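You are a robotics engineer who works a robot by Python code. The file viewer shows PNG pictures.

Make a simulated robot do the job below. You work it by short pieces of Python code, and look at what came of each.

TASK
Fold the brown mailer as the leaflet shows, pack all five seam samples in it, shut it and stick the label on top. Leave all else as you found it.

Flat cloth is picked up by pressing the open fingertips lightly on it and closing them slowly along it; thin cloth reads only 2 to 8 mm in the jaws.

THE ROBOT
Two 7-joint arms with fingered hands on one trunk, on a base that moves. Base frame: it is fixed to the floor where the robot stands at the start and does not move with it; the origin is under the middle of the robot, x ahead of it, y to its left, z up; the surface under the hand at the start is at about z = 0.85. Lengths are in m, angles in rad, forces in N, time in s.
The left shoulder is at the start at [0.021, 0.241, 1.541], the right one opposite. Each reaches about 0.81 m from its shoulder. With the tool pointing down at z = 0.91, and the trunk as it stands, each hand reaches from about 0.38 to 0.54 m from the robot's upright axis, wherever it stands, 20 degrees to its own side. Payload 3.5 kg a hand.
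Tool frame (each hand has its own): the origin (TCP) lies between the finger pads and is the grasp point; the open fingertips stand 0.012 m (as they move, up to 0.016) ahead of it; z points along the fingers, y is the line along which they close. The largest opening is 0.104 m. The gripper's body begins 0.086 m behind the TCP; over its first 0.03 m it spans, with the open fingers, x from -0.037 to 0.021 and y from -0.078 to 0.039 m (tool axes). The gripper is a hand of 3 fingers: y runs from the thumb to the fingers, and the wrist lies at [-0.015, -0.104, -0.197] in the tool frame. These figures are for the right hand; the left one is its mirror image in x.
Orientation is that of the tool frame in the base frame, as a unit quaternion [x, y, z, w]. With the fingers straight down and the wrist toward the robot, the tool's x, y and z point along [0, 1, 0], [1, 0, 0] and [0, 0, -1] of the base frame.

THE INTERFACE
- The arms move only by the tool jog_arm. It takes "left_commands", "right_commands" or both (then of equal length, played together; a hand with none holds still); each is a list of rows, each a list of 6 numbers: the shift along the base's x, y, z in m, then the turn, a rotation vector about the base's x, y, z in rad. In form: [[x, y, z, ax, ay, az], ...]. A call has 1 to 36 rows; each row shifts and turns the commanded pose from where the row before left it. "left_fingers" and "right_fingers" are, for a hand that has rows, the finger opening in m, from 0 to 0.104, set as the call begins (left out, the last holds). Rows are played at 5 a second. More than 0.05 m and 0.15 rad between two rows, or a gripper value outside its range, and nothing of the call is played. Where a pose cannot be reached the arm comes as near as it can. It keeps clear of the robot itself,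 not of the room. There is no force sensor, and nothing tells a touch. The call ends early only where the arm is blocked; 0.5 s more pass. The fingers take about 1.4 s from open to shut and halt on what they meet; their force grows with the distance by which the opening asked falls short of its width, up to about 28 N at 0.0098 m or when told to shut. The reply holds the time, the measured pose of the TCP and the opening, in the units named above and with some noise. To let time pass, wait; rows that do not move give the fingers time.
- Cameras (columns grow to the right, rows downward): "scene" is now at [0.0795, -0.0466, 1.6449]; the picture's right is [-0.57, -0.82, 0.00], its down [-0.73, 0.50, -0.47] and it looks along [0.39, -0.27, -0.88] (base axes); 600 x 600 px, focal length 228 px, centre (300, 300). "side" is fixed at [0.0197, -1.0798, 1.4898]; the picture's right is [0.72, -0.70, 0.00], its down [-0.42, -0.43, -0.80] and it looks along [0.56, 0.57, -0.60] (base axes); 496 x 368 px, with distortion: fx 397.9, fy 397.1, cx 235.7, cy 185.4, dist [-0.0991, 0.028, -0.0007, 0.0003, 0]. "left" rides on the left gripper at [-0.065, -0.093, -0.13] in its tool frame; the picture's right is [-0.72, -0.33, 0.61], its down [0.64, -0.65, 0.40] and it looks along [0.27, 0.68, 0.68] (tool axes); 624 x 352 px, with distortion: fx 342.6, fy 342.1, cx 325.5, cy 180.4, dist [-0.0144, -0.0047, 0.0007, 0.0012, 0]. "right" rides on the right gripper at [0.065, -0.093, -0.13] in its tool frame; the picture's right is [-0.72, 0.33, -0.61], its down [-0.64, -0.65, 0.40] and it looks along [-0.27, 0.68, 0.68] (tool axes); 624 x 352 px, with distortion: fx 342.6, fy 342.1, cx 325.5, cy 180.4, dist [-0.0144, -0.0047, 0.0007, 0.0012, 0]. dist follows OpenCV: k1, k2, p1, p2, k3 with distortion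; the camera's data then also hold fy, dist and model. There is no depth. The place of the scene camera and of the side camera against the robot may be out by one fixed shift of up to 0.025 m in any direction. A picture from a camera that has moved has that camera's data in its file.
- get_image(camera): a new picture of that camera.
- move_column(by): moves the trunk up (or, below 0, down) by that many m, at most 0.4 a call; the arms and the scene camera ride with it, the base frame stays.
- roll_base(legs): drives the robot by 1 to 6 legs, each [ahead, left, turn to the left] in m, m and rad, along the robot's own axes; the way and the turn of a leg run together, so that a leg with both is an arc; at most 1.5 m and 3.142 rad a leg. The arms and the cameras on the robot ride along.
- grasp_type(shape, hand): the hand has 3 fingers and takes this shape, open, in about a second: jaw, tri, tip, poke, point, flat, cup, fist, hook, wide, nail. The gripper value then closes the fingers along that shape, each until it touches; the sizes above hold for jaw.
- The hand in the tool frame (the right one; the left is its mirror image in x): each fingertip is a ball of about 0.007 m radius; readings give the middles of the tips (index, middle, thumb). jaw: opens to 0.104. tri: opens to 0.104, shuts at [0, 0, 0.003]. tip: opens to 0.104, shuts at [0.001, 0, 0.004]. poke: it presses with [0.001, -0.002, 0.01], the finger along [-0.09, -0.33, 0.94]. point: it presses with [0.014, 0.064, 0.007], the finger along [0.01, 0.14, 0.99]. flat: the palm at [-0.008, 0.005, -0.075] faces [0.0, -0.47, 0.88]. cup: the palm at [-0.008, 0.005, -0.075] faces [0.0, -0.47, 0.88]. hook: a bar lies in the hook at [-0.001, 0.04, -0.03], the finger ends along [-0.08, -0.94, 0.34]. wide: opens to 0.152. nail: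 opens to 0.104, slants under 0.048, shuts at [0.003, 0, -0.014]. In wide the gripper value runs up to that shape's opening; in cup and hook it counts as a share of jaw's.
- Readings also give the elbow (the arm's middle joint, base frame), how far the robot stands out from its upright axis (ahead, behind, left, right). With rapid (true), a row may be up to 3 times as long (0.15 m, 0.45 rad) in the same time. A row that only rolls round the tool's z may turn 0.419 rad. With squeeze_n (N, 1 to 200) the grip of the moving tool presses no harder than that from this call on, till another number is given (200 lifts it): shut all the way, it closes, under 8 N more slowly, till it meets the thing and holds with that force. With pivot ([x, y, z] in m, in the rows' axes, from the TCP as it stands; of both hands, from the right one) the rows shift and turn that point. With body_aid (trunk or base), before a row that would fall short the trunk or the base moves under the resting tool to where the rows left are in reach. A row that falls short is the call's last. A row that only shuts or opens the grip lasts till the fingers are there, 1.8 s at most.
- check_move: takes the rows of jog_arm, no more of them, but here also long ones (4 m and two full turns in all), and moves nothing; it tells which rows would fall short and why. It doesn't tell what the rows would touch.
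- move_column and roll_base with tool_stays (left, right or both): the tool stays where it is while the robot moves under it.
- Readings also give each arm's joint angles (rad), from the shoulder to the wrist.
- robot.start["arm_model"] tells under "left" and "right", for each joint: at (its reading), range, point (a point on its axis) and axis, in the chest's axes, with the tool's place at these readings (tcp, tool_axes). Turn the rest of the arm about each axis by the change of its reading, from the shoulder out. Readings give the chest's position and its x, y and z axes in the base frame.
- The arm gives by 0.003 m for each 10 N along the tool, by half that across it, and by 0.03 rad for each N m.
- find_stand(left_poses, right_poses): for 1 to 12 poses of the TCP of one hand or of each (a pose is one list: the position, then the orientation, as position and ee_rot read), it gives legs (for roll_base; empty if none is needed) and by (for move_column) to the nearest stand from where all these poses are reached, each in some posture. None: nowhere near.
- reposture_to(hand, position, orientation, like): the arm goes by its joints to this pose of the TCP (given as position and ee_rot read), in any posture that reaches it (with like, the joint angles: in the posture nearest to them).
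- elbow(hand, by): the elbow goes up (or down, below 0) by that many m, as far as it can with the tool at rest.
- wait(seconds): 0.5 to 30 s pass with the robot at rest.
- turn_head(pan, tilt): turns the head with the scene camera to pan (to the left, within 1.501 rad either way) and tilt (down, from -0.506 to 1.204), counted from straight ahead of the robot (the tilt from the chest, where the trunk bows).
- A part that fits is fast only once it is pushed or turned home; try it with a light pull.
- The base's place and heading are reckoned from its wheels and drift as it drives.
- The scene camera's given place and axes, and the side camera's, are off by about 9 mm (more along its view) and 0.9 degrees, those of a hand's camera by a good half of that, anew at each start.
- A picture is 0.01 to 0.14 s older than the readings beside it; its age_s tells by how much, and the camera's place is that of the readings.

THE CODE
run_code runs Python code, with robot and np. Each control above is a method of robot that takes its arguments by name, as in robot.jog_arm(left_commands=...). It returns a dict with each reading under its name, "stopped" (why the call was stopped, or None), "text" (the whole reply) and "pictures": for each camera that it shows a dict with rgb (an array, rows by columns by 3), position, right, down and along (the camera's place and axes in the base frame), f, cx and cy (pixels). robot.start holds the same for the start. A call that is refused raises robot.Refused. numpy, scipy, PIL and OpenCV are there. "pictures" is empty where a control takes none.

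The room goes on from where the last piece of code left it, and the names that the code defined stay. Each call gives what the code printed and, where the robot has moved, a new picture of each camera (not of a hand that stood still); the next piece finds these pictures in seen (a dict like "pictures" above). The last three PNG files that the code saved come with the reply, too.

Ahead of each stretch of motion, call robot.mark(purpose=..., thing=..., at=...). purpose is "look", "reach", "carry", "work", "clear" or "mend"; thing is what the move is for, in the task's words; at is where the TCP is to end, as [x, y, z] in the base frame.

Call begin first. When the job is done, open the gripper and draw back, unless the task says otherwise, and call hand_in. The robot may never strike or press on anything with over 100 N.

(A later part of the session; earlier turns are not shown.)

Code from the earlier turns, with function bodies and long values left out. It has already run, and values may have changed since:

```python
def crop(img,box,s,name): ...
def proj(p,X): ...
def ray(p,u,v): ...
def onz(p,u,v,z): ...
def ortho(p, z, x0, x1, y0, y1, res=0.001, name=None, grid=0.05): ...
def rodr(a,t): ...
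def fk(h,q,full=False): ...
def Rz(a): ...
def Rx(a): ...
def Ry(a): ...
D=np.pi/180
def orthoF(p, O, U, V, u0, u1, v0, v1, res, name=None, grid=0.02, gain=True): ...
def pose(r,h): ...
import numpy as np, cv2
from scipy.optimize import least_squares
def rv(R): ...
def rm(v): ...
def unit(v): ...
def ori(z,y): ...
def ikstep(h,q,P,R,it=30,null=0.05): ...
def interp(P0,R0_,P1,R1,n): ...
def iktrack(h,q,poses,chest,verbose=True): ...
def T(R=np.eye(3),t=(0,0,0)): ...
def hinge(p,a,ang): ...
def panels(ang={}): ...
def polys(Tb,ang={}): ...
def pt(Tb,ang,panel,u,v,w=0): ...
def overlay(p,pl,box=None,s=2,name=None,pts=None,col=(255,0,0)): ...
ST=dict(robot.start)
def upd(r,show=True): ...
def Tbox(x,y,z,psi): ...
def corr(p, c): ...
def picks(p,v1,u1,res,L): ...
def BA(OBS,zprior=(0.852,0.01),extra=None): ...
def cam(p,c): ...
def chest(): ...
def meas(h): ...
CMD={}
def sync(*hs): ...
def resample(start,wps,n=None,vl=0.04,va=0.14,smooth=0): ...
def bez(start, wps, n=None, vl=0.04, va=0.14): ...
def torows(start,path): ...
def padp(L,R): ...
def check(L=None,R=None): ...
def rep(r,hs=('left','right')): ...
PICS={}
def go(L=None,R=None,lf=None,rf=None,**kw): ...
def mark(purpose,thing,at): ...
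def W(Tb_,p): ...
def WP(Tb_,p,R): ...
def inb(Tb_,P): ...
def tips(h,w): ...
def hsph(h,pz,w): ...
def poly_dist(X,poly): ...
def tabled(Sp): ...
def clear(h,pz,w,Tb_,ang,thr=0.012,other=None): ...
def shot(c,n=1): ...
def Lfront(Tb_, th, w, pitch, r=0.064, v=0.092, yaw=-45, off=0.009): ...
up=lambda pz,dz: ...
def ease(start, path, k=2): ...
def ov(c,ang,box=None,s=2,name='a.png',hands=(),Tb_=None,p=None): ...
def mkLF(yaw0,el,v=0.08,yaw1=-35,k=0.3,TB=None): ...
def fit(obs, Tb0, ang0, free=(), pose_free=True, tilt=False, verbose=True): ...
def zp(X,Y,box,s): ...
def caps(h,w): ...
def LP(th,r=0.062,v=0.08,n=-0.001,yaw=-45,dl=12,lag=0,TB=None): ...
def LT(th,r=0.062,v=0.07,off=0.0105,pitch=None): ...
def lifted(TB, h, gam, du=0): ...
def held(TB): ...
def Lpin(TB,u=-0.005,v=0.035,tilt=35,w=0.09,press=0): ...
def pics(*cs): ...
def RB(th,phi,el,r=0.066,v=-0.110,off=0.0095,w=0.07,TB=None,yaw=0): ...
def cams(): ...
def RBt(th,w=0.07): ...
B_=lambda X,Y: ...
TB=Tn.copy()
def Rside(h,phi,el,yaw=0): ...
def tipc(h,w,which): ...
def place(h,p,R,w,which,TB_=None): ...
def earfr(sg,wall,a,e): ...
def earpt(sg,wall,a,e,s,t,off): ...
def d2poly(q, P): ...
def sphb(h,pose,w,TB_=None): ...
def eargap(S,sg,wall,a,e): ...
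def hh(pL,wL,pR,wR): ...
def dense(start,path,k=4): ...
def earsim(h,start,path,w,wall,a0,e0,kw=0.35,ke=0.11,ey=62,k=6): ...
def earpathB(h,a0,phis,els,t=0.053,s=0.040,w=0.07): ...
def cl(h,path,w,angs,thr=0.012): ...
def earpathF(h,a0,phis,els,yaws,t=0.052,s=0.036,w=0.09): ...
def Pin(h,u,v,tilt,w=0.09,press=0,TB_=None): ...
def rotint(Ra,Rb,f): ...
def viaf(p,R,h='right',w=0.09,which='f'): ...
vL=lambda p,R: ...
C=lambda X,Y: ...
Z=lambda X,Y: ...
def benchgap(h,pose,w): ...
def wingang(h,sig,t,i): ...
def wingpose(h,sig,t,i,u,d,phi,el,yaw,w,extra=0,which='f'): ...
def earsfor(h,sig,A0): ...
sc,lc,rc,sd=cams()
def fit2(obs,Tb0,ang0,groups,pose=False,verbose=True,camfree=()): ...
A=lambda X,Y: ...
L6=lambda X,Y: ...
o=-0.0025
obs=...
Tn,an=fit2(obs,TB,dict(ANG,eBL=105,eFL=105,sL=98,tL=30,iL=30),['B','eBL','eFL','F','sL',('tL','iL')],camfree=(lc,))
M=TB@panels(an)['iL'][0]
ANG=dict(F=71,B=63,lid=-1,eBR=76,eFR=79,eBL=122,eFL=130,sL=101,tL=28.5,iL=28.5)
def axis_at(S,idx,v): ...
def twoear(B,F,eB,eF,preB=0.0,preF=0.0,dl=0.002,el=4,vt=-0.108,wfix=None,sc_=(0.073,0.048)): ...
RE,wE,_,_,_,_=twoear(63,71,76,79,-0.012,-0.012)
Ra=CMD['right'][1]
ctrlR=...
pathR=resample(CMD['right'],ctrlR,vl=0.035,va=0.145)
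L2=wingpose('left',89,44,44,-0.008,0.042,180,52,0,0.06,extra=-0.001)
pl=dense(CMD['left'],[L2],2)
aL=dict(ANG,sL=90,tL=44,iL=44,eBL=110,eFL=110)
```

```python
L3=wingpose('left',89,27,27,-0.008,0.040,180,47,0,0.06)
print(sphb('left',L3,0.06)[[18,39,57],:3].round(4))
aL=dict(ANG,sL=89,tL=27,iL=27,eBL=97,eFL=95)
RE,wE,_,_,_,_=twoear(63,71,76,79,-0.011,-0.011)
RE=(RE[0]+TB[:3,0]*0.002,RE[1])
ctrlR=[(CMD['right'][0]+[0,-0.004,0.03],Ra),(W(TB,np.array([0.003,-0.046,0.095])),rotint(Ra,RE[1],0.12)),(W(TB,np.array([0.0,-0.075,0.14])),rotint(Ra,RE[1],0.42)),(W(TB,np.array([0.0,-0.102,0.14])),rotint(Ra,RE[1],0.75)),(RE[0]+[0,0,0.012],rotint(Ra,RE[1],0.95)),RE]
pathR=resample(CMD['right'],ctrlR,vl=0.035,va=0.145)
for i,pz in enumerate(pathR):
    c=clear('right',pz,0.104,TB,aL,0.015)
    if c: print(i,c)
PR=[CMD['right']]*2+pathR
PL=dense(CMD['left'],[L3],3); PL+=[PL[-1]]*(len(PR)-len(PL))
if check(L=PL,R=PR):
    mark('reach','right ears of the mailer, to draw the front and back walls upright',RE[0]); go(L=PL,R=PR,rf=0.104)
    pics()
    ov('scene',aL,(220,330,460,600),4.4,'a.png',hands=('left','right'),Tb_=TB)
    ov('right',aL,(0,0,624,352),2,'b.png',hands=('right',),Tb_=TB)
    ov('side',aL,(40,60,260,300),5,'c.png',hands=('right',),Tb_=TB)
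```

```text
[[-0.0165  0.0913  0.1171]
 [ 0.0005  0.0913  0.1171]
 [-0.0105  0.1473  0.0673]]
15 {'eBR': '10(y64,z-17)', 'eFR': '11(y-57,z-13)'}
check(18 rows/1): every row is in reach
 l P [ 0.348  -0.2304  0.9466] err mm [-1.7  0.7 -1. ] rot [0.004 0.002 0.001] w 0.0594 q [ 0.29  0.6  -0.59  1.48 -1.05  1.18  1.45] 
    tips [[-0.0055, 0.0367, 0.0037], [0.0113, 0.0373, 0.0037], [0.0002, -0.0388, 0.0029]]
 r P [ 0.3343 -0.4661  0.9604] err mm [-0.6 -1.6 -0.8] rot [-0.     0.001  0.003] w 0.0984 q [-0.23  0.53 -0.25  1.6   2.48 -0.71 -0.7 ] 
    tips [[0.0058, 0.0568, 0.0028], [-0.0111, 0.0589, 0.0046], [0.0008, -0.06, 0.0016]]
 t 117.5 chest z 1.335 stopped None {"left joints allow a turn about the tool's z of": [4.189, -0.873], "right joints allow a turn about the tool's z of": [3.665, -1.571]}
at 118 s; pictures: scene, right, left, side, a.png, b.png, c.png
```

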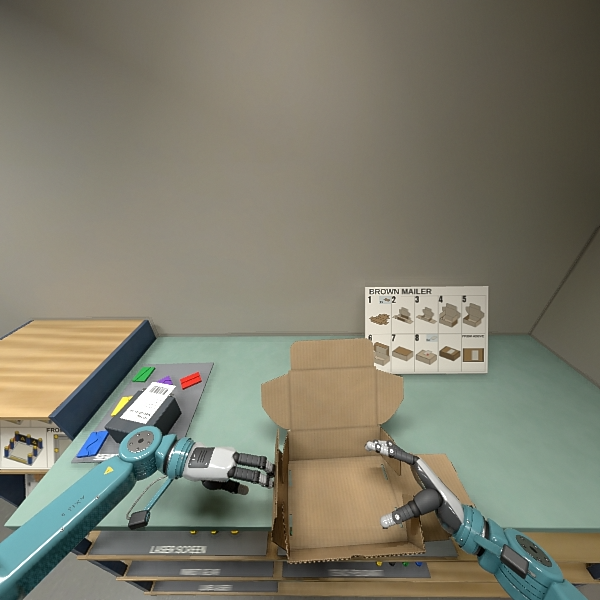

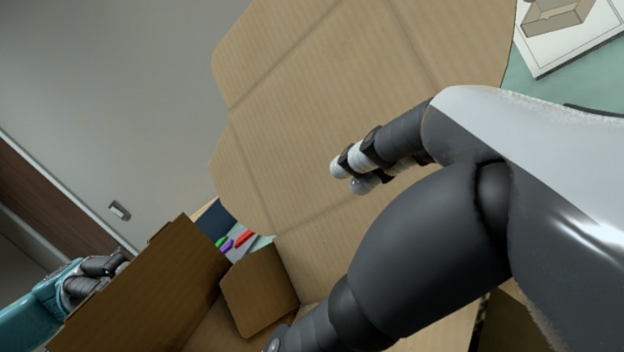

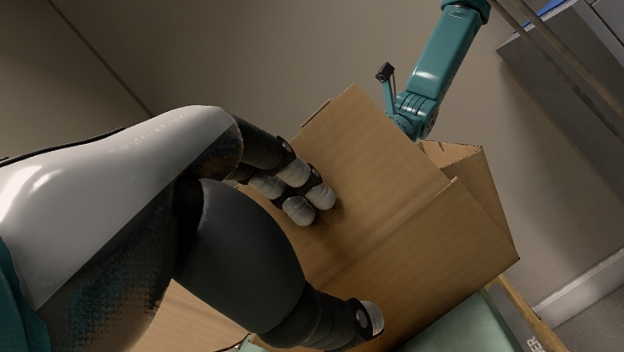

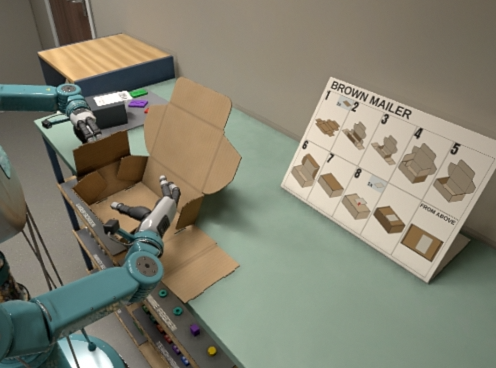

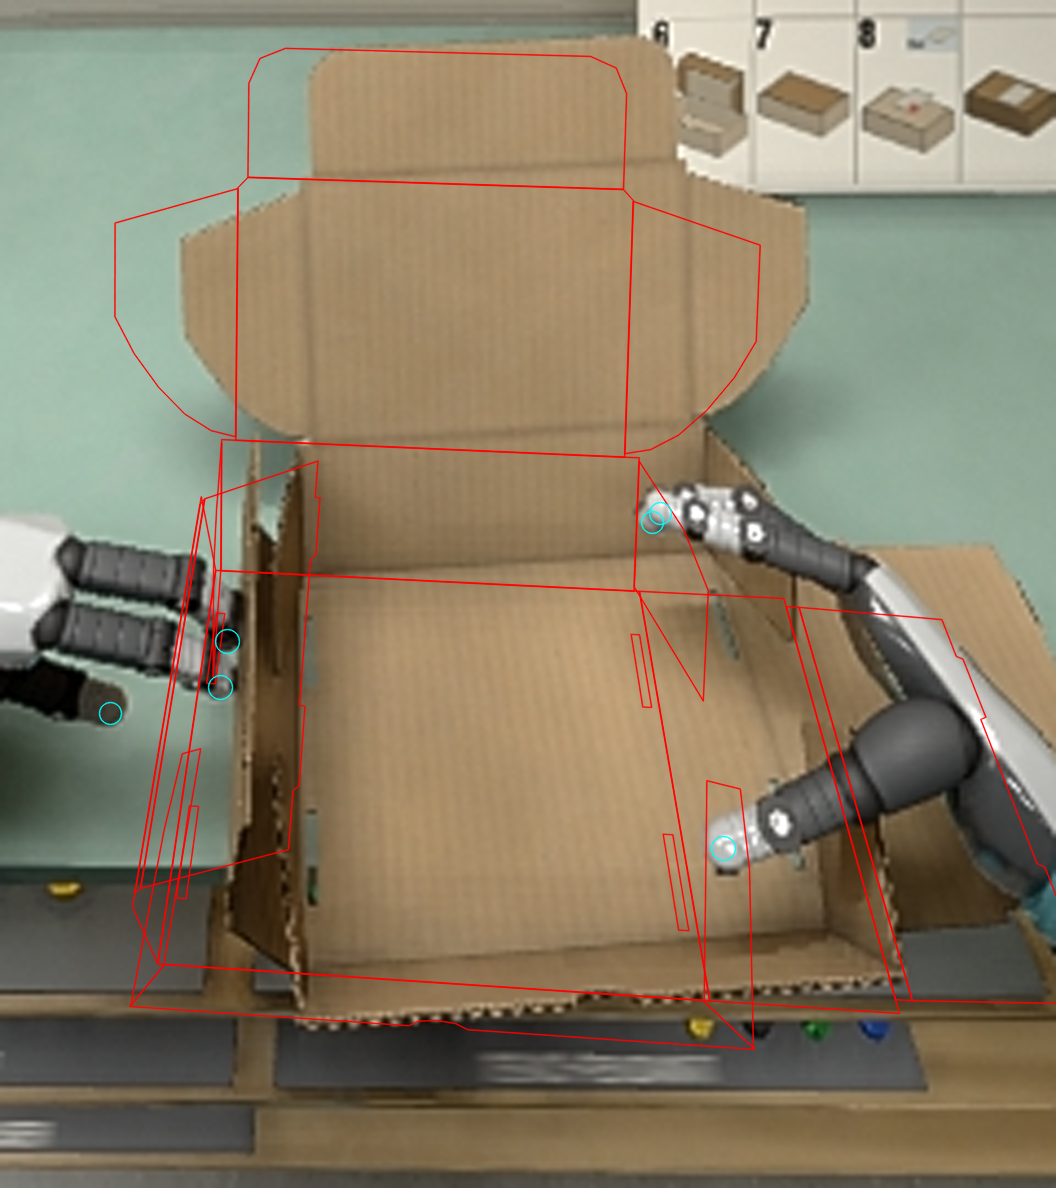

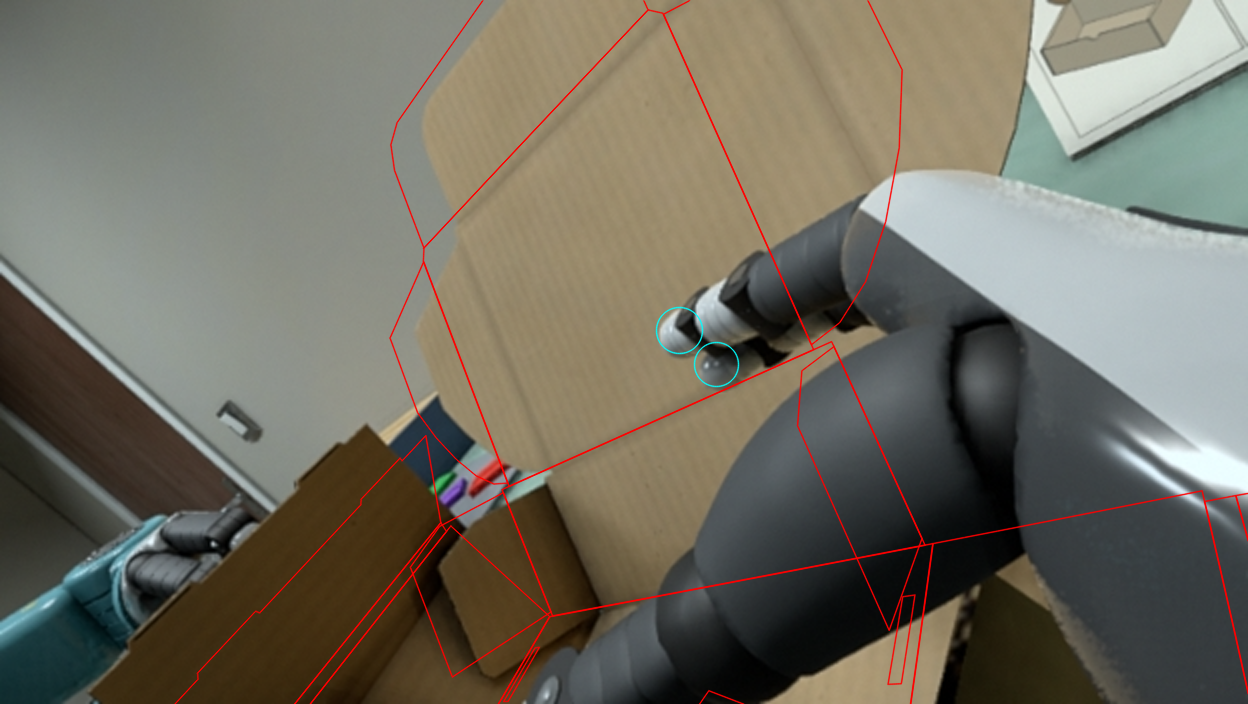

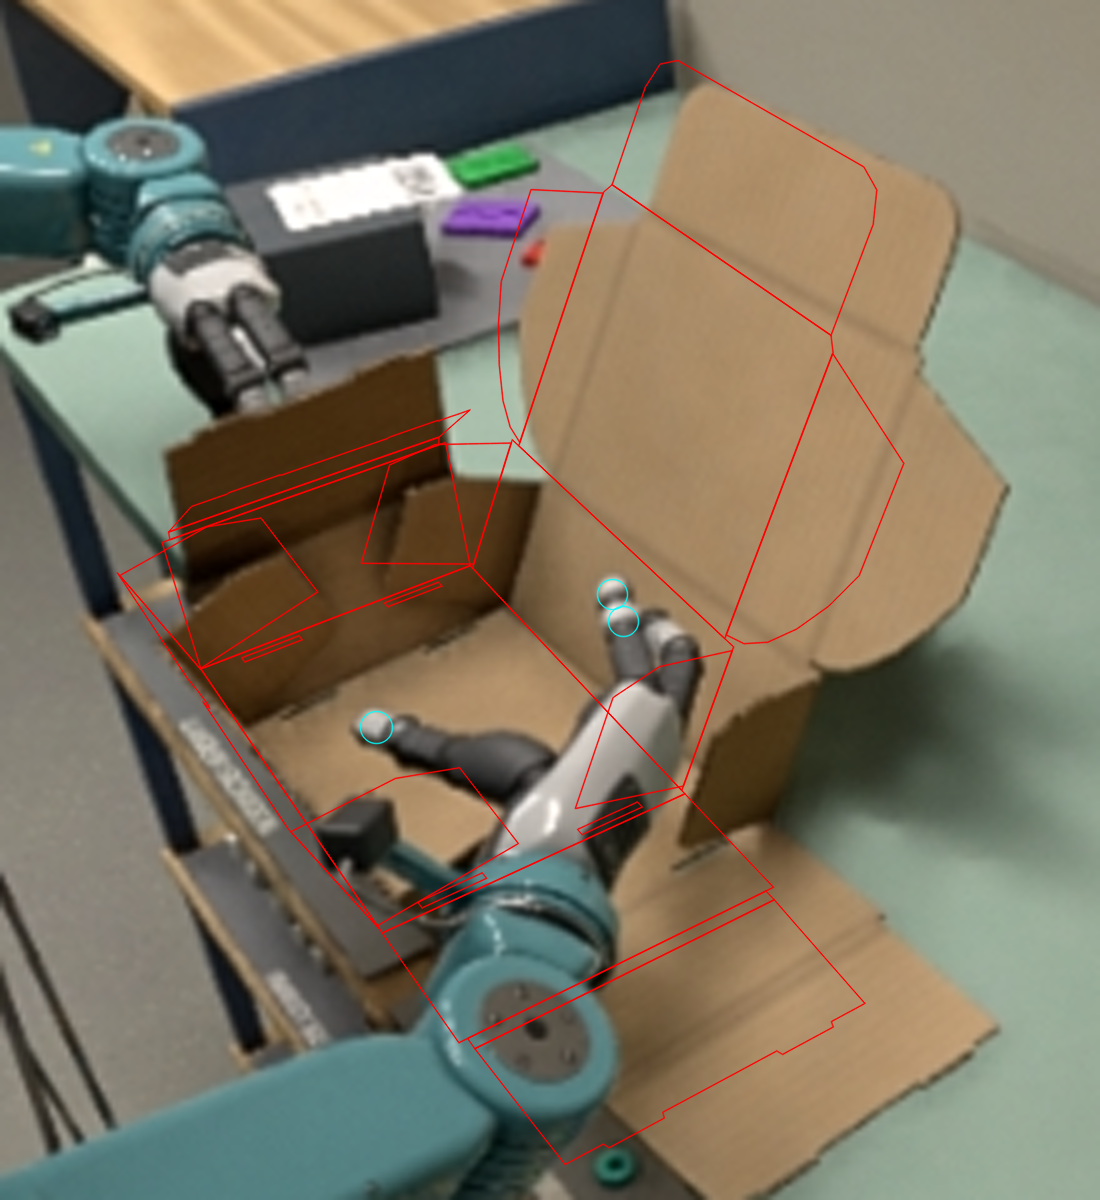

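```python
sc,lc,rc,sd=cams()
A=lambda X,Y: zp(X,Y,(220,330),4.4); C=lambda X,Y: zp(X,Y,(40,60),5)
obs=[(sc,A(181,240),'dL',(0.279,0.1775)),(sc,A(806,208),'dR',(0.279,-0.1775)),(sc,A(313,175),'lid',(0.3075,0.103)),(sc,A(680,158),'lid',(0.3075,-0.103)),(sc,A(303,438),'B',(0.156,0.1165)),(sc,A(707,416),'B',(0.156,-0.1165)),(sc,A(302,1025),'F',(-0.156,0.1165)),(sc,A(903,977),'F',(-0.156,-0.1165)),(sc,A(993,545),'iR',(0.071,-0.282)),(sc,A(792,640),'eBR',(0.08,-0.1885)),(sc,A(827,928),'base',(-0.0775,-0.1165)),(sc,A(705,554),'base',(0.0775,-0.1165)),(sc,A(313,905),'base',(-0.0565,0.1133)),(sc,A(312,812),'base',(-0.0245,0.1133)),(sc,A(808,722),'eFR',(-0.08,-0.1885)),
(sc,A(253,438),'iL',(0.071,0.282)),(sc,A(228,930),'iL',(-0.071,0.282)),
(sd,C(1008,490),'dR',(0.279,-0.1775)),(sd,C(998,1030),'iR',(0.071,-0.282)),(sd,C(884,917),'sR',(0.0775,-0.199)),(sd,C(680,845),'eBR',(0.08,-0.1885)),(sd,C(712,735),'eBR',(0.1375,-0.1885)),(sd,C(820,675),'B',(0.156,-0.1165)),(sd,C(543,480),'B',(0.156,0.1165)),(sd,C(433,353),'iL',(0.071,0.282)),(sd,C(167,453),'iL',(-0.071,0.282)),(sd,C(510,606),'base',(0.0775,0.1165)),(sd,C(250,723),'base',(-0.0775,0.1165)),(sd,C(385,590),'eBL',(0.08,0.1885)),(sd,C(277,555),'eFL',(-0.1505,0.1645)),
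(lc,(457,177),'sL',(-0.0775,0.199)),(lc,(353,82),'iL',(-0.071,0.282)),(lc,(519,259),'base',(-0.0775,0.1195)),(lc,(481,146),'F',(-0.156,0.1165))]
T0=Tbox(0.36,-0.40,0.8525,1*D)
Tn,an=fit2(obs,T0,dict(ANG,sL=70,tL=20,iL=20,eBL=80,eFL=80),['B','lid','F','eBR','eFR','eBL','eFL','sL',('tL','iL')],pose=True,camfree=(lc,))
TB=Tn; ANG=an
ov('scene',an,(220,330,460,600),4.4,'a.png',hands=('left','right'),Tb_=TB)
ov('side',an,(40,60,260,300),5,'c.png',hands=('right',),Tb_=TB)
for h_ in ('left','right'): print(h_,sphb(h_,meas(h_),ST[h_+'_width'])[[18,39,57],:3].round(4),clear(h_,meas(h_),ST[h_+'_width'],TB,an,0.02))
```

```text
pos [ 0.3491 -0.4078  0.8525] yaw -1.7 {'B': 62.6, 'lid': -0.9, 'F': 69.3, 'eBR': 76.8, 'eFR': 79.3, 'eBL': 80.3, 'eFL': 90.9, 'sL': 69.5, "('tL', 'iL')": 14.9} cam [-1.1  0. ] res [ 1.4  1.1  0.6  0.7  1.6  1.   0.6  0.8  0.3  1.6  1.1  0.8  0.3  0.3
  0.3  0.9 23.2  2.4  1.1  0.5  0.5  1.3  0.8  1.6  2.1  1.6  0.4  2.1
  0.3  8.7  1.8  0.2  1.9  1.1]
left [[-0.0151  0.1481  0.1158]
 [ 0.0018  0.1464  0.1158]
 [-0.0039  0.203   0.0665]] {'iL': '-3(y36,z4)'}
right [[ 0.0424 -0.0596  0.119 ]
 [-0.0576 -0.1447  0.1147]
 [-0.0696 -0.1713  0.1208]] {'eBR': '17(y48,z-56)', 'eFR': '11(y-39,z-71)'}
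at 118 s; pictures: a.png, c.png
```

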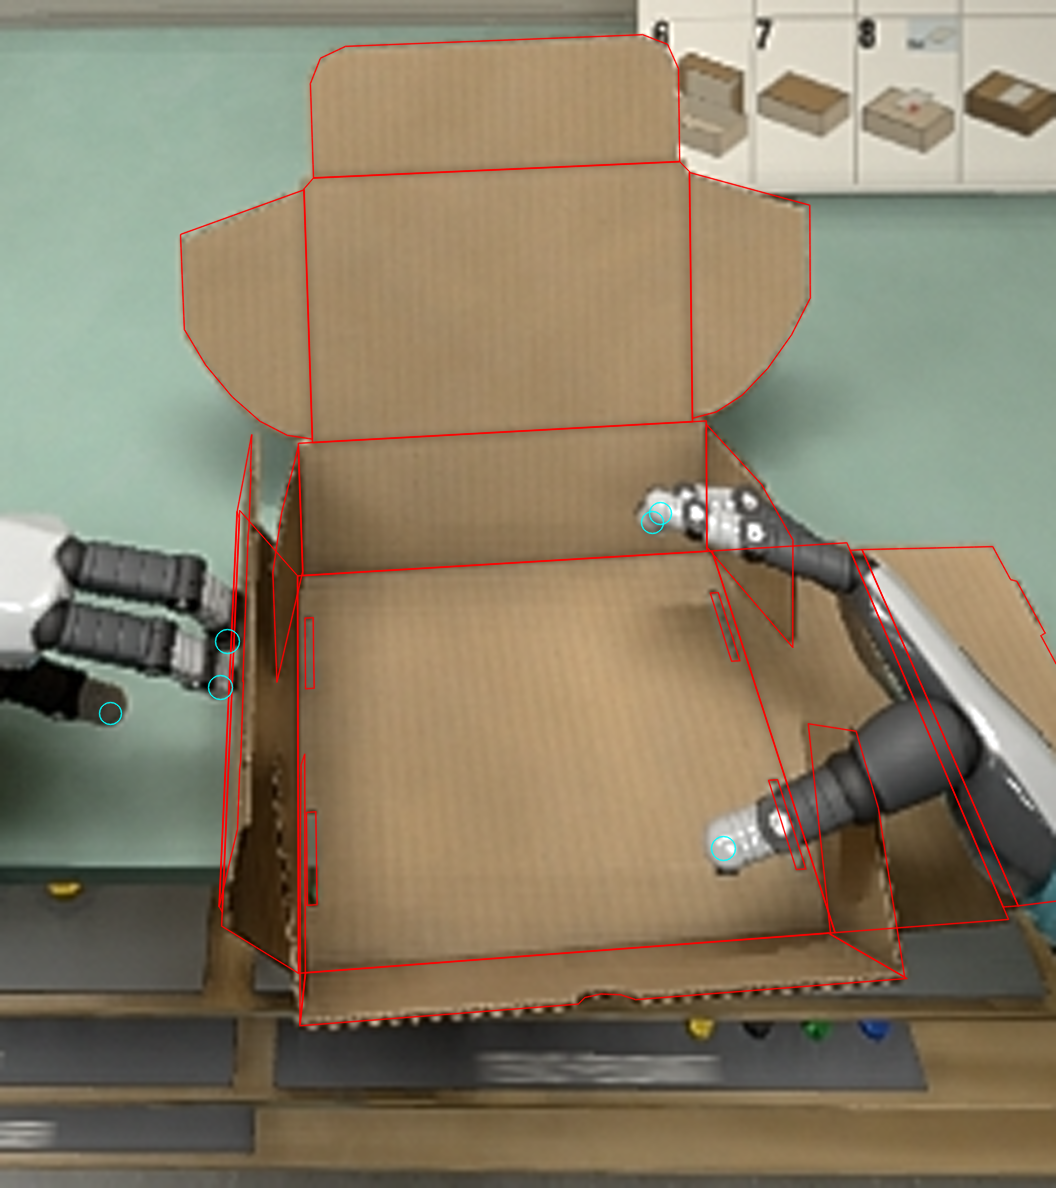

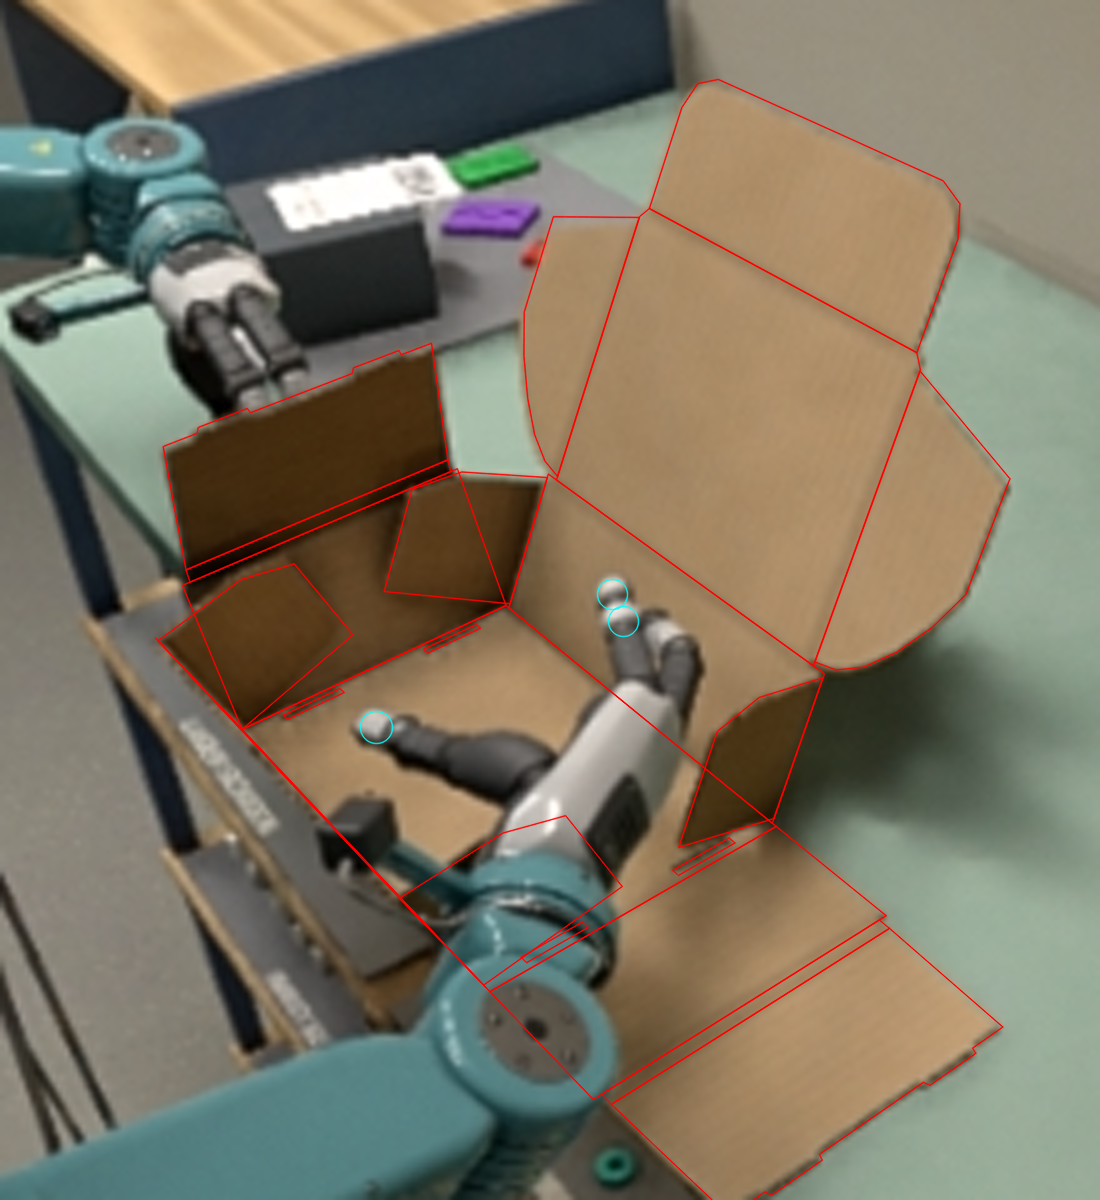

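```python
ANG['eFL']=78
I3=(np.zeros(3),np.eye(3))
def segs(h,w):
    S=hsph(h,I3,w); tp=np.array(tips(h,w)); e=[int(np.linalg.norm(S[:,:3]-t,axis=1).argmin()) for t in tp]
    return np.arange(0,e[0]+1),np.arange(e[0]+1,e[1]+1),np.arange(e[1]+1,e[2]+1)
def tipsb(h,pose,w): return np.array([inb(TB,pose[0]+pose[1]@t) for t in np.array(tips(h,w))])
def twoear(B,F,eB,eF,preB=0.0,preF=0.0,dB=0.001,dF=0.001,el=4,vt=-0.108,wfix=None,sc_=(0.073,0.048),wt=(1,0.3)):
    cB=earpt(-1,'B',B,eB,*sc_,0.001); cF=earpt(-1,'F',F,eF,*sc_,0.001)
    def mk(x): return WP(TB,np.array([x[0],vt-0.004,x[1]]),Rside('right',90+x[2],el))
    def res(x):
        ww=wfix or x[3]; S=sphb('right',mk(x),ww); _,im,it=segs('right',ww); m=axis_at(S,im,cB[1]); t=axis_at(S,it,cF[1])
        hb=np.sqrt(max(m[3]**2-(m[0]-cB[0])**2,1e-6)) if wfix else m[3]; hf=np.sqrt(max(t[3]**2-(t[0]-cF[0])**2,1e-6)) if wfix else t[3]
        return [wt[0]*(m[0]-cB[0]-dB),wt[1]*(t[0]-cF[0]+dF),3*(m[2]-hb-cB[2]+preB),3*(t[2]-hf-cF[2]+preF),1e-4*(x[3]-0.08)]
    s=least_squares(res,[0,0.1,5,0.08],x_scale=[0.01,0.01,1,0.01],bounds=([-1,0,-30,0.0],[1,1,30,0.104]),diff_step=None)
    ww=wfix or s.x[3]; S=sphb('right',mk(s.x),ww); _,im,it=segs('right',ww)
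    return mk(s.x),ww,s.x,(axis_at(S,im,cB[1])[:3]-cB).round(4),(axis_at(S,it,cF[1])[:3]-cF).round(4),cB,cF
for w_ in (0.104,0.08,0.05,0.02): print(w_,np.round(tips('right',w_),4).tolist(),[s_[-1] for s_ in segs('right',w_)])
for B,F in [(62.6,69.3),(72,76),(81,83),(90,90)]:
    pz,ww,x,db,df,cB,cF=twoear(B,F,77,79); a=dict(ANG,B=B,F=F)
    print(B,F,x.round(4),db,df,cB.round(3),cF.round(3),clear('right',pz,ww,TB,a,0.02))
crop(PICS['side']['rgb'],(165,180,215,240),16,'a.png')
ov('side',ANG,(165,180,215,240),16,'b.png',Tb_=TB)
```

```text
0.104 [[0.006, 0.059, 0.004], [-0.011, 0.059, 0.004], [0.0, -0.06, 0.003]] [np.int64(19), np.int64(39), np.int64(57)]
0.08 [[0.006, 0.047, 0.004], [-0.011, 0.047, 0.004], [0.0, -0.048, 0.003]] [np.int64(18), np.int64(39), np.int64(57)]
0.05 [[0.006, 0.032, 0.004], [-0.011, 0.032, 0.004], [0.0, -0.033, 0.003]] [np.int64(18), np.int64(39), np.int64(57)]
0.02 [[0.006, 0.017, 0.004], [-0.011, 0.017, 0.004], [0.0, -0.018, 0.003]] [np.int64(18), np.int64(38), np.int64(56)]
62.6 69.3 [5.0000e-03 9.8100e-02 5.4241e+00 1.0400e-01] [0.0003 0.     0.0081] [0.0071 0.     0.0088] [ 0.07  -0.128  0.086] [-0.059 -0.127  0.085] {'eBR': '0(y64,z-17)', 'eFR': '0(y-57,z-12)'}
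72 76 [-7.0000e-04  9.5600e-02  6.3075e+00  8.2800e-02] [0.001  0.     0.0082] [-0.001   0.      0.0089] [ 0.056 -0.128  0.084] [-0.05  -0.127  0.082] {'eBR': '0(y56,z-16)', 'eFR': '0(y-50,z-16)'}
81 83 [-1.8000e-03  9.1700e-02  7.3714e+00  4.7500e-02] [0.001  0.     0.0083] [-0.001   0.      0.0095] [ 0.043 -0.128  0.079] [-0.04  -0.127  0.078] {'eBR': '0(y44,z-14)', 'eFR': '0(y-39,z-13)'}
90 90 [-3.8000e-03  8.5800e-02  8.8224e+00  1.9300e-02] [0.001  0.     0.0083] [-0.001   0.      0.0096] [ 0.031 -0.128  0.073] [-0.031 -0.127  0.073] {'eBR': '0(y32,z-13)', 'eFR': '0(y-27,z-12)'}
at 118 s; pictures: a.png, b.png
```

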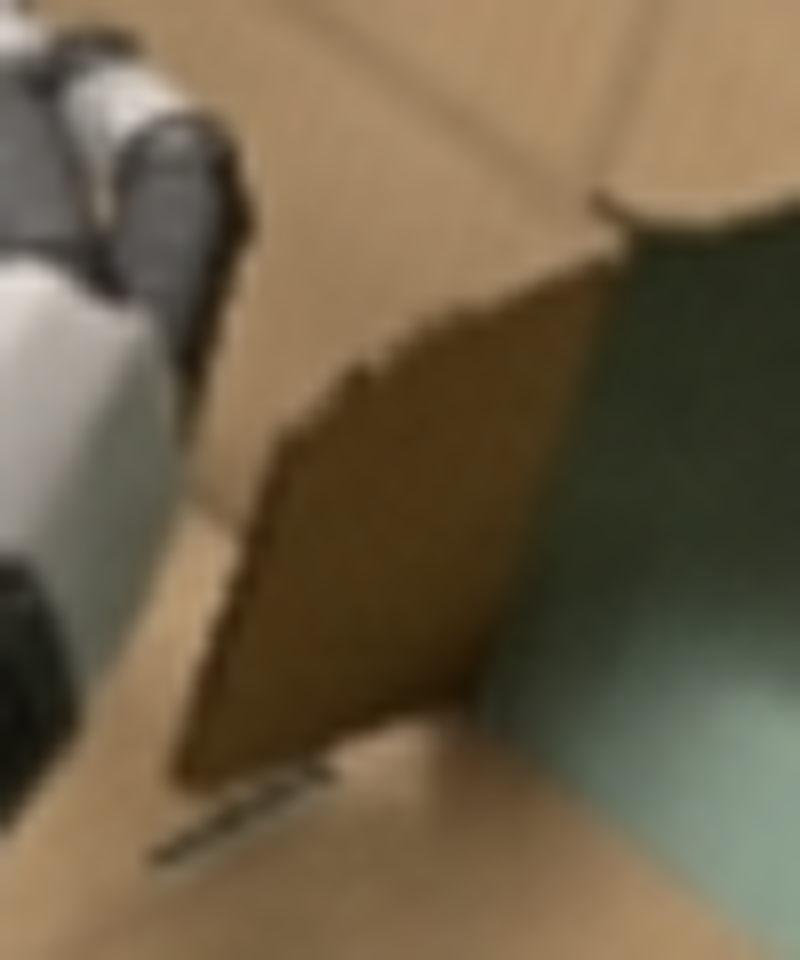

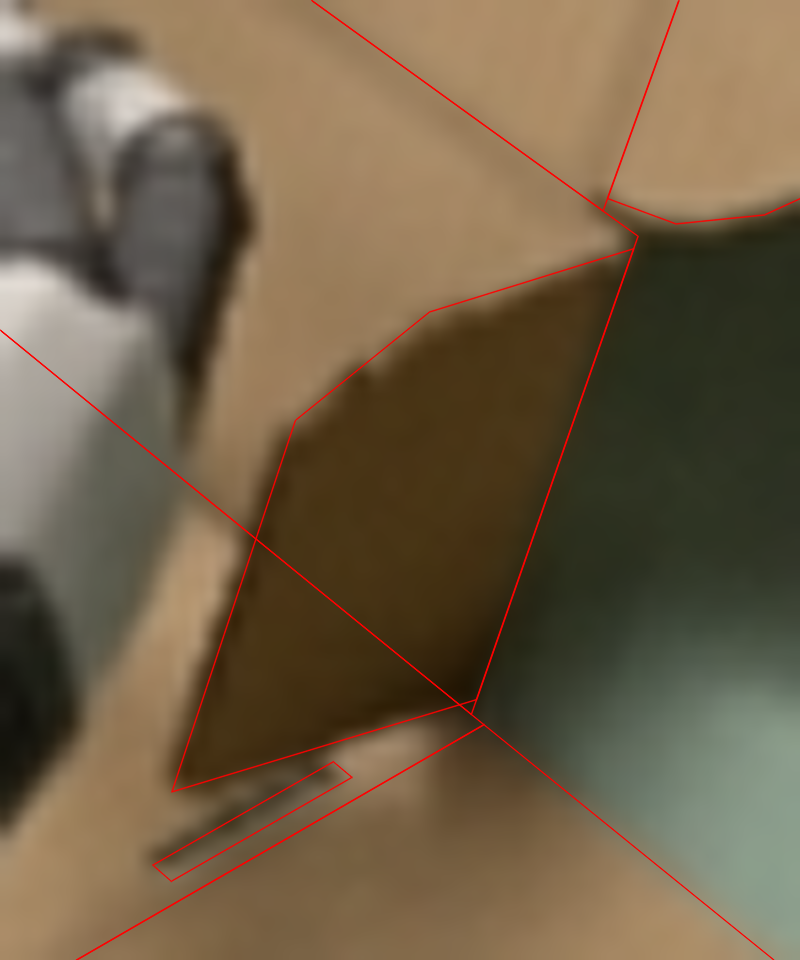

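```python
def twoear(B,F,eB,eF,preB=0.0,preF=0.0,tc=0.056,el=4,vt=-0.108):
    sc0=0.073-(tc-0.048)*13/24; ns,nt=np.cos(28.4*D),np.sin(28.4*D)
    def mk(x): return WP(TB,np.array([x[0],vt-0.004,x[1]]),Rside('right',90+x[2],el))
    def res(x):
        S=sphb('right',mk(x),x[3]); _,im,it=segs('right',x[3]); r=[]
        for wall,a,e,idx,pre in (('B',B,eB,im,preB),('F',F,eF,it,preF)):
            c=earpt(-1,wall,a,e,sc0,tc,0.001); m=axis_at(S,idx,c[1]); c=earpt(-1,wall,a,e,sc0+ns*m[3],tc+nt*m[3],0.001)
            r+=[m[0]-c[0],m[2]-c[2]+pre]
        return r
    s=least_squares(res,[0,0.1,5,0.06],x_scale=[0.01,0.01,1,0.01],bounds=([-1,0,-30,0.0],[1,1,30,0.104]))
    return mk(s.x),s.x[3],s.x,s.fun.round(4)
for B,F,tc in [(62.6,69.3,0.057),(72,76,0.056),(81,83,0.0545),(88,88,0.0535),(90,90,0.053)]:
    pz,ww,x,f=twoear(B,F,77,79,tc=tc); a=dict(ANG,B=B,F=F)
    print(B,F,x.round(4),f,clear('right',pz,ww,TB,a,0.02))
E0,w0,_,_=twoear(62.6,69.3,77,79,0.0015,0.002,tc=0.057)
ctrl=[(E0[0]+[0,0.015,0.014],rotint(CMD['right'][1],E0[1],0.7)),(E0[0]+[0,0,0.008],E0[1]),(E0[0]+[0,0,0.002],E0[1]),E0]
ctrl=[(CMD['right'][0]*0.55+0.45*E0[0]+[0,0,0.007],rotint(CMD['right'][1],E0[1],0.45))]+ctrl[1:]
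for pz in dense(CMD['right'],ctrl,2): print(clear('right',pz,w0,TB,ANG,0.02))
if check(R=ctrl):
    mark('reach','right ears of the mailer, to draw the front and back walls upright',E0[0]); go(R=ctrl,rf=float(w0))
    pics()
    ov('scene',ANG,(340,400,460,580),6,'a.png',hands=('right',),Tb_=TB)
    ov('side',ANG,(120,160,230,260),10,'c.png',hands=('right',),Tb_=TB)
    crop(PICS['right']['rgb'],(0,0,624,352),2,'b.png')
```

```text
62.6 69.3 [1.8000e-03 9.7100e-02 6.7514e+00 8.3200e-02] [-0. -0.  0.  0.] {'eBR': '0(y56,z-16)', 'eFR': '0(y-50,z-16)'}
72 76 [-2.0000e-04  9.3500e-02  8.2624e+00  4.5400e-02] [ 0. -0. -0.  0.] {'eBR': '0(y45,z-18)', 'eFR': '0(y-38,z-13)'}
81 83 [-2.50000e-03  8.81000e-02  1.04287e+01  1.73000e-02] [ 0. -0. -0.  0.] {'eBR': '0(y34,z-17)', 'eFR': '0(y-26,z-12)'}
88 88 [-4.40000e-03  8.32000e-02  1.14555e+01  2.00000e-04] [ 0.0009 -0.     -0.0009  0.    ] {'eBR': '0(y28,z-17)', 'eFR': '0(y-21,z-17)', 'iR': '17(y-89,z-178)', 'table': '19(y-104,z-197)'}
90 90 [-4.30000e-03  8.17000e-02  1.07613e+01  2.30000e-03] [ 0.0039 -0.0002 -0.0039  0.0004] {'eBR': '-2(y29,z-17)', 'eFR': '-1(y-20,z-12)', 'iR': '17(y-89,z-178)', 'table': '19(y-104,z-197)'}
{'eBR': '13(y46,z-56)', 'eFR': '13(y-42,z-57)'}
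{'eBR': '12(y52,z-46)', 'eFR': '14(y-44,z-50)'}
{'eBR': '9(y58,z-32)', 'eFR': '9(y-48,z-27)'}
{'eBR': '6(y56,z-16)', 'eFR': '5(y-50,z-16)'}
{'eBR': '3(y56,z-16)', 'eFR': '2(y-50,z-16)'}
{'eBR': '0(y56,z-16)', 'eFR': '0(y-50,z-16)'}
{'eBR': '0(y56,z-16)', 'eFR': '-1(y-50,z-16)'}
{'eBR': '-1(y56,z-16)', 'eFR': '-2(y-50,z-16)'}
check(4 rows/1): every row is in reach
 r P [ 0.3473 -0.5205  0.9472] err mm [-0.4 -0.7 -0.6] rot [-0.001 -0.005  0.001] w 0.0886 q [-0.08  0.54 -0.18  1.33  2.44 -1.02 -0.67] 
    tips [[0.0063, 0.0491, 0.0054], [-0.0113, 0.0492, 0.0036], [0.0, -0.0485, 0.004]]
 t 118.8 chest z 1.3345 stopped None {"right joints allow a turn about the tool's z of": [2.967, -0.873]}
at 119 s; pictures: scene, right, side, a.png, c.png, b.png
```

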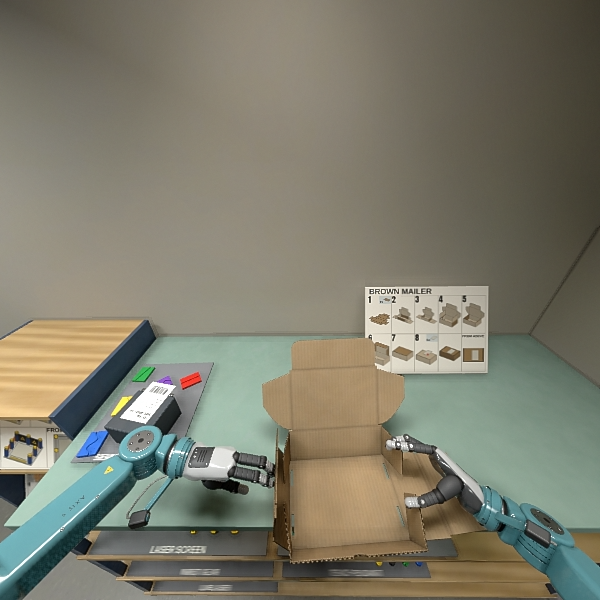

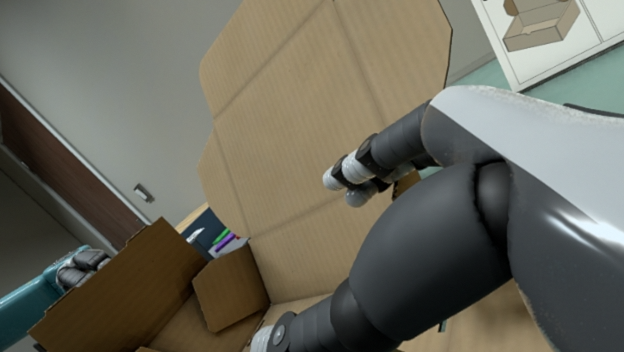

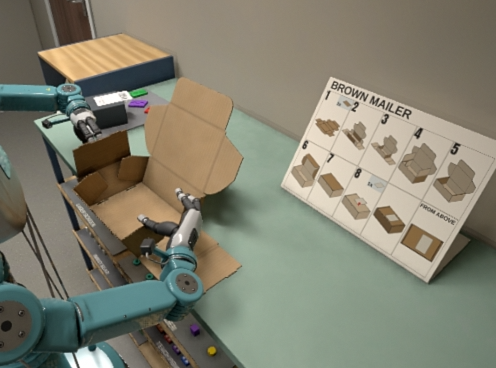

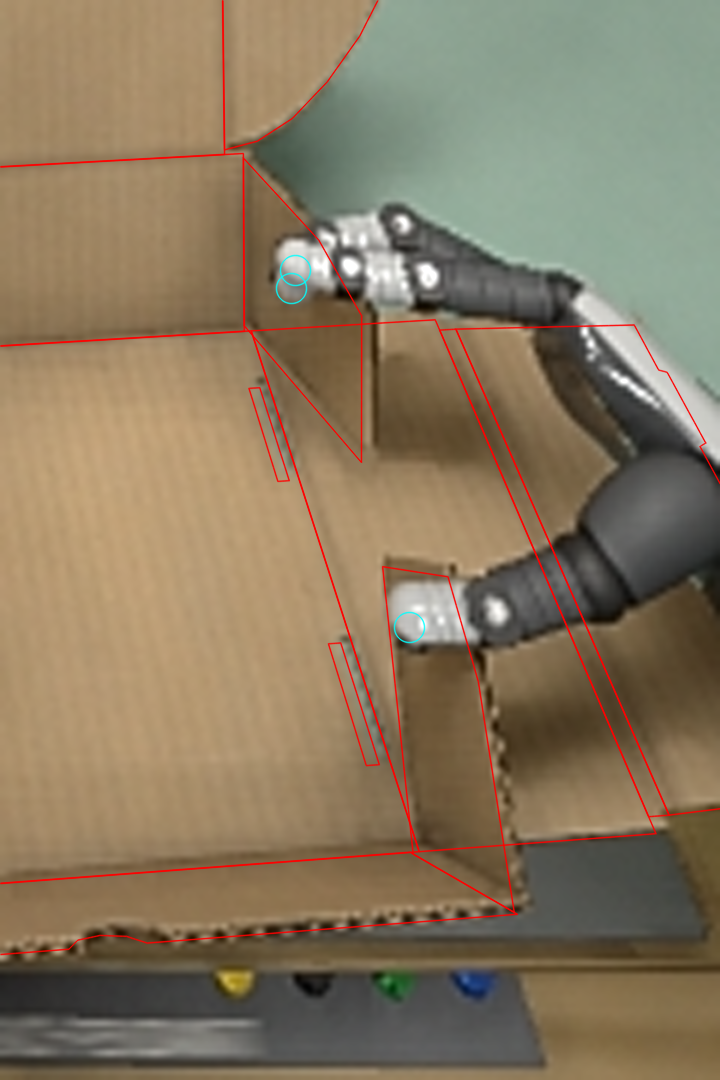

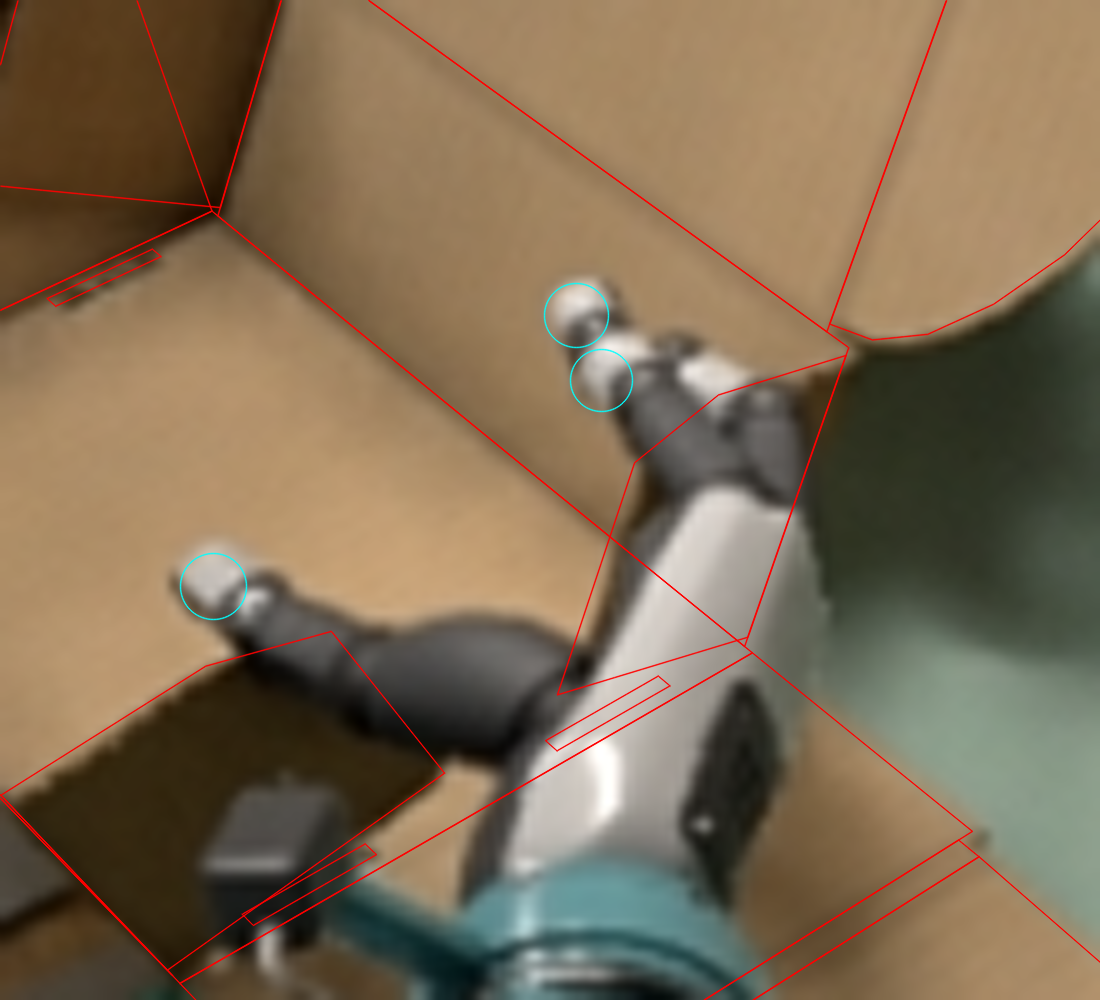

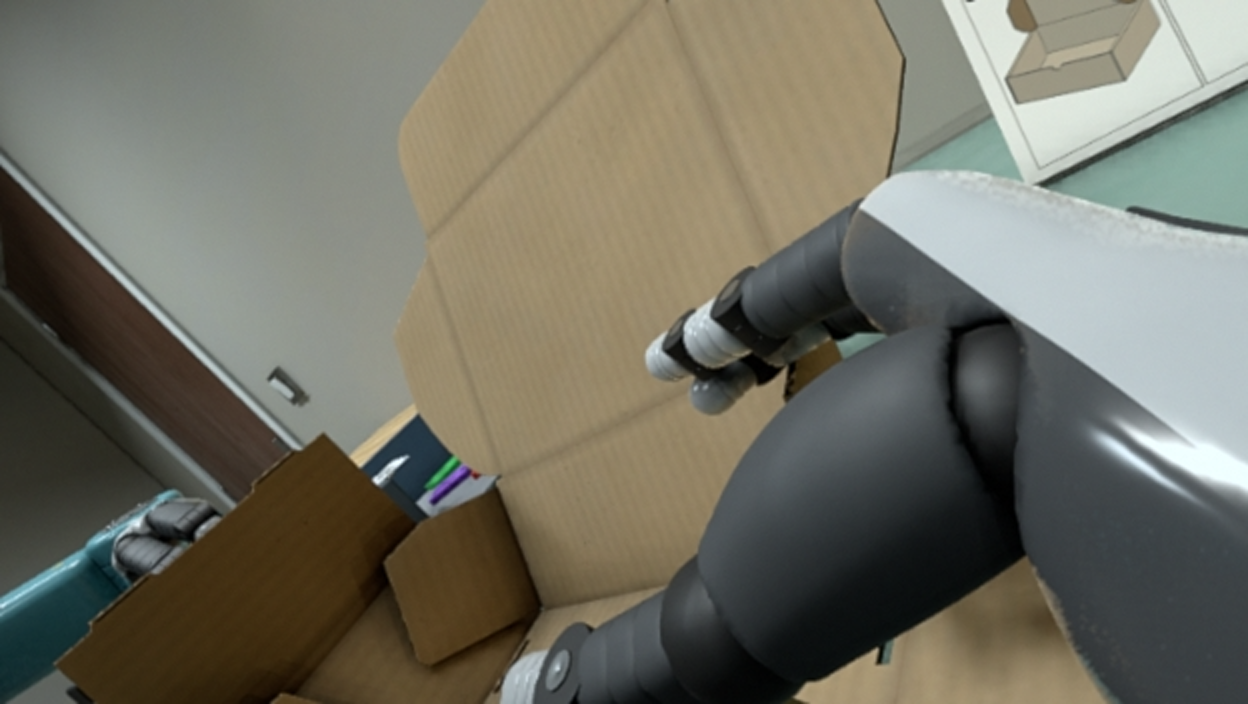

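```python
TB[:2,3]+=[0.001,-0.0025]
E1,w1,x1,_=twoear(62.6,69.3,77,79,0.0045,0.0055,tc=0.057)
mark('work','front and back walls of the mailer, drawn upright by the right ears',E1[0])
go(R=[E1])
pics('scene','side')
ov('scene',ANG,(250,330,460,580),4.6,'a.png',hands=('right',),Tb_=TB)
ov('side',ANG,(120,160,230,260),10,'c.png',hands=('right',),Tb_=TB)
```

```text
r P [ 0.348  -0.5236  0.9447] err mm [-0.6 -1.3  0.1] rot [-0.003 -0.002  0.001] w 0.0849 q [-0.07  0.54 -0.18  1.3   2.44 -1.03 -0.68] 
    tips [[0.006, 0.048, 0.0057], [-0.0103, 0.0474, 0.0037], [0.0009, -0.044, 0.0038]]
 t 119.5 chest z 1.3345 stopped None {"right joints allow a turn about the tool's z of": [2.967, -0.873]}
at 120 s; pictures: scene, right, side, a.png, c.png
```

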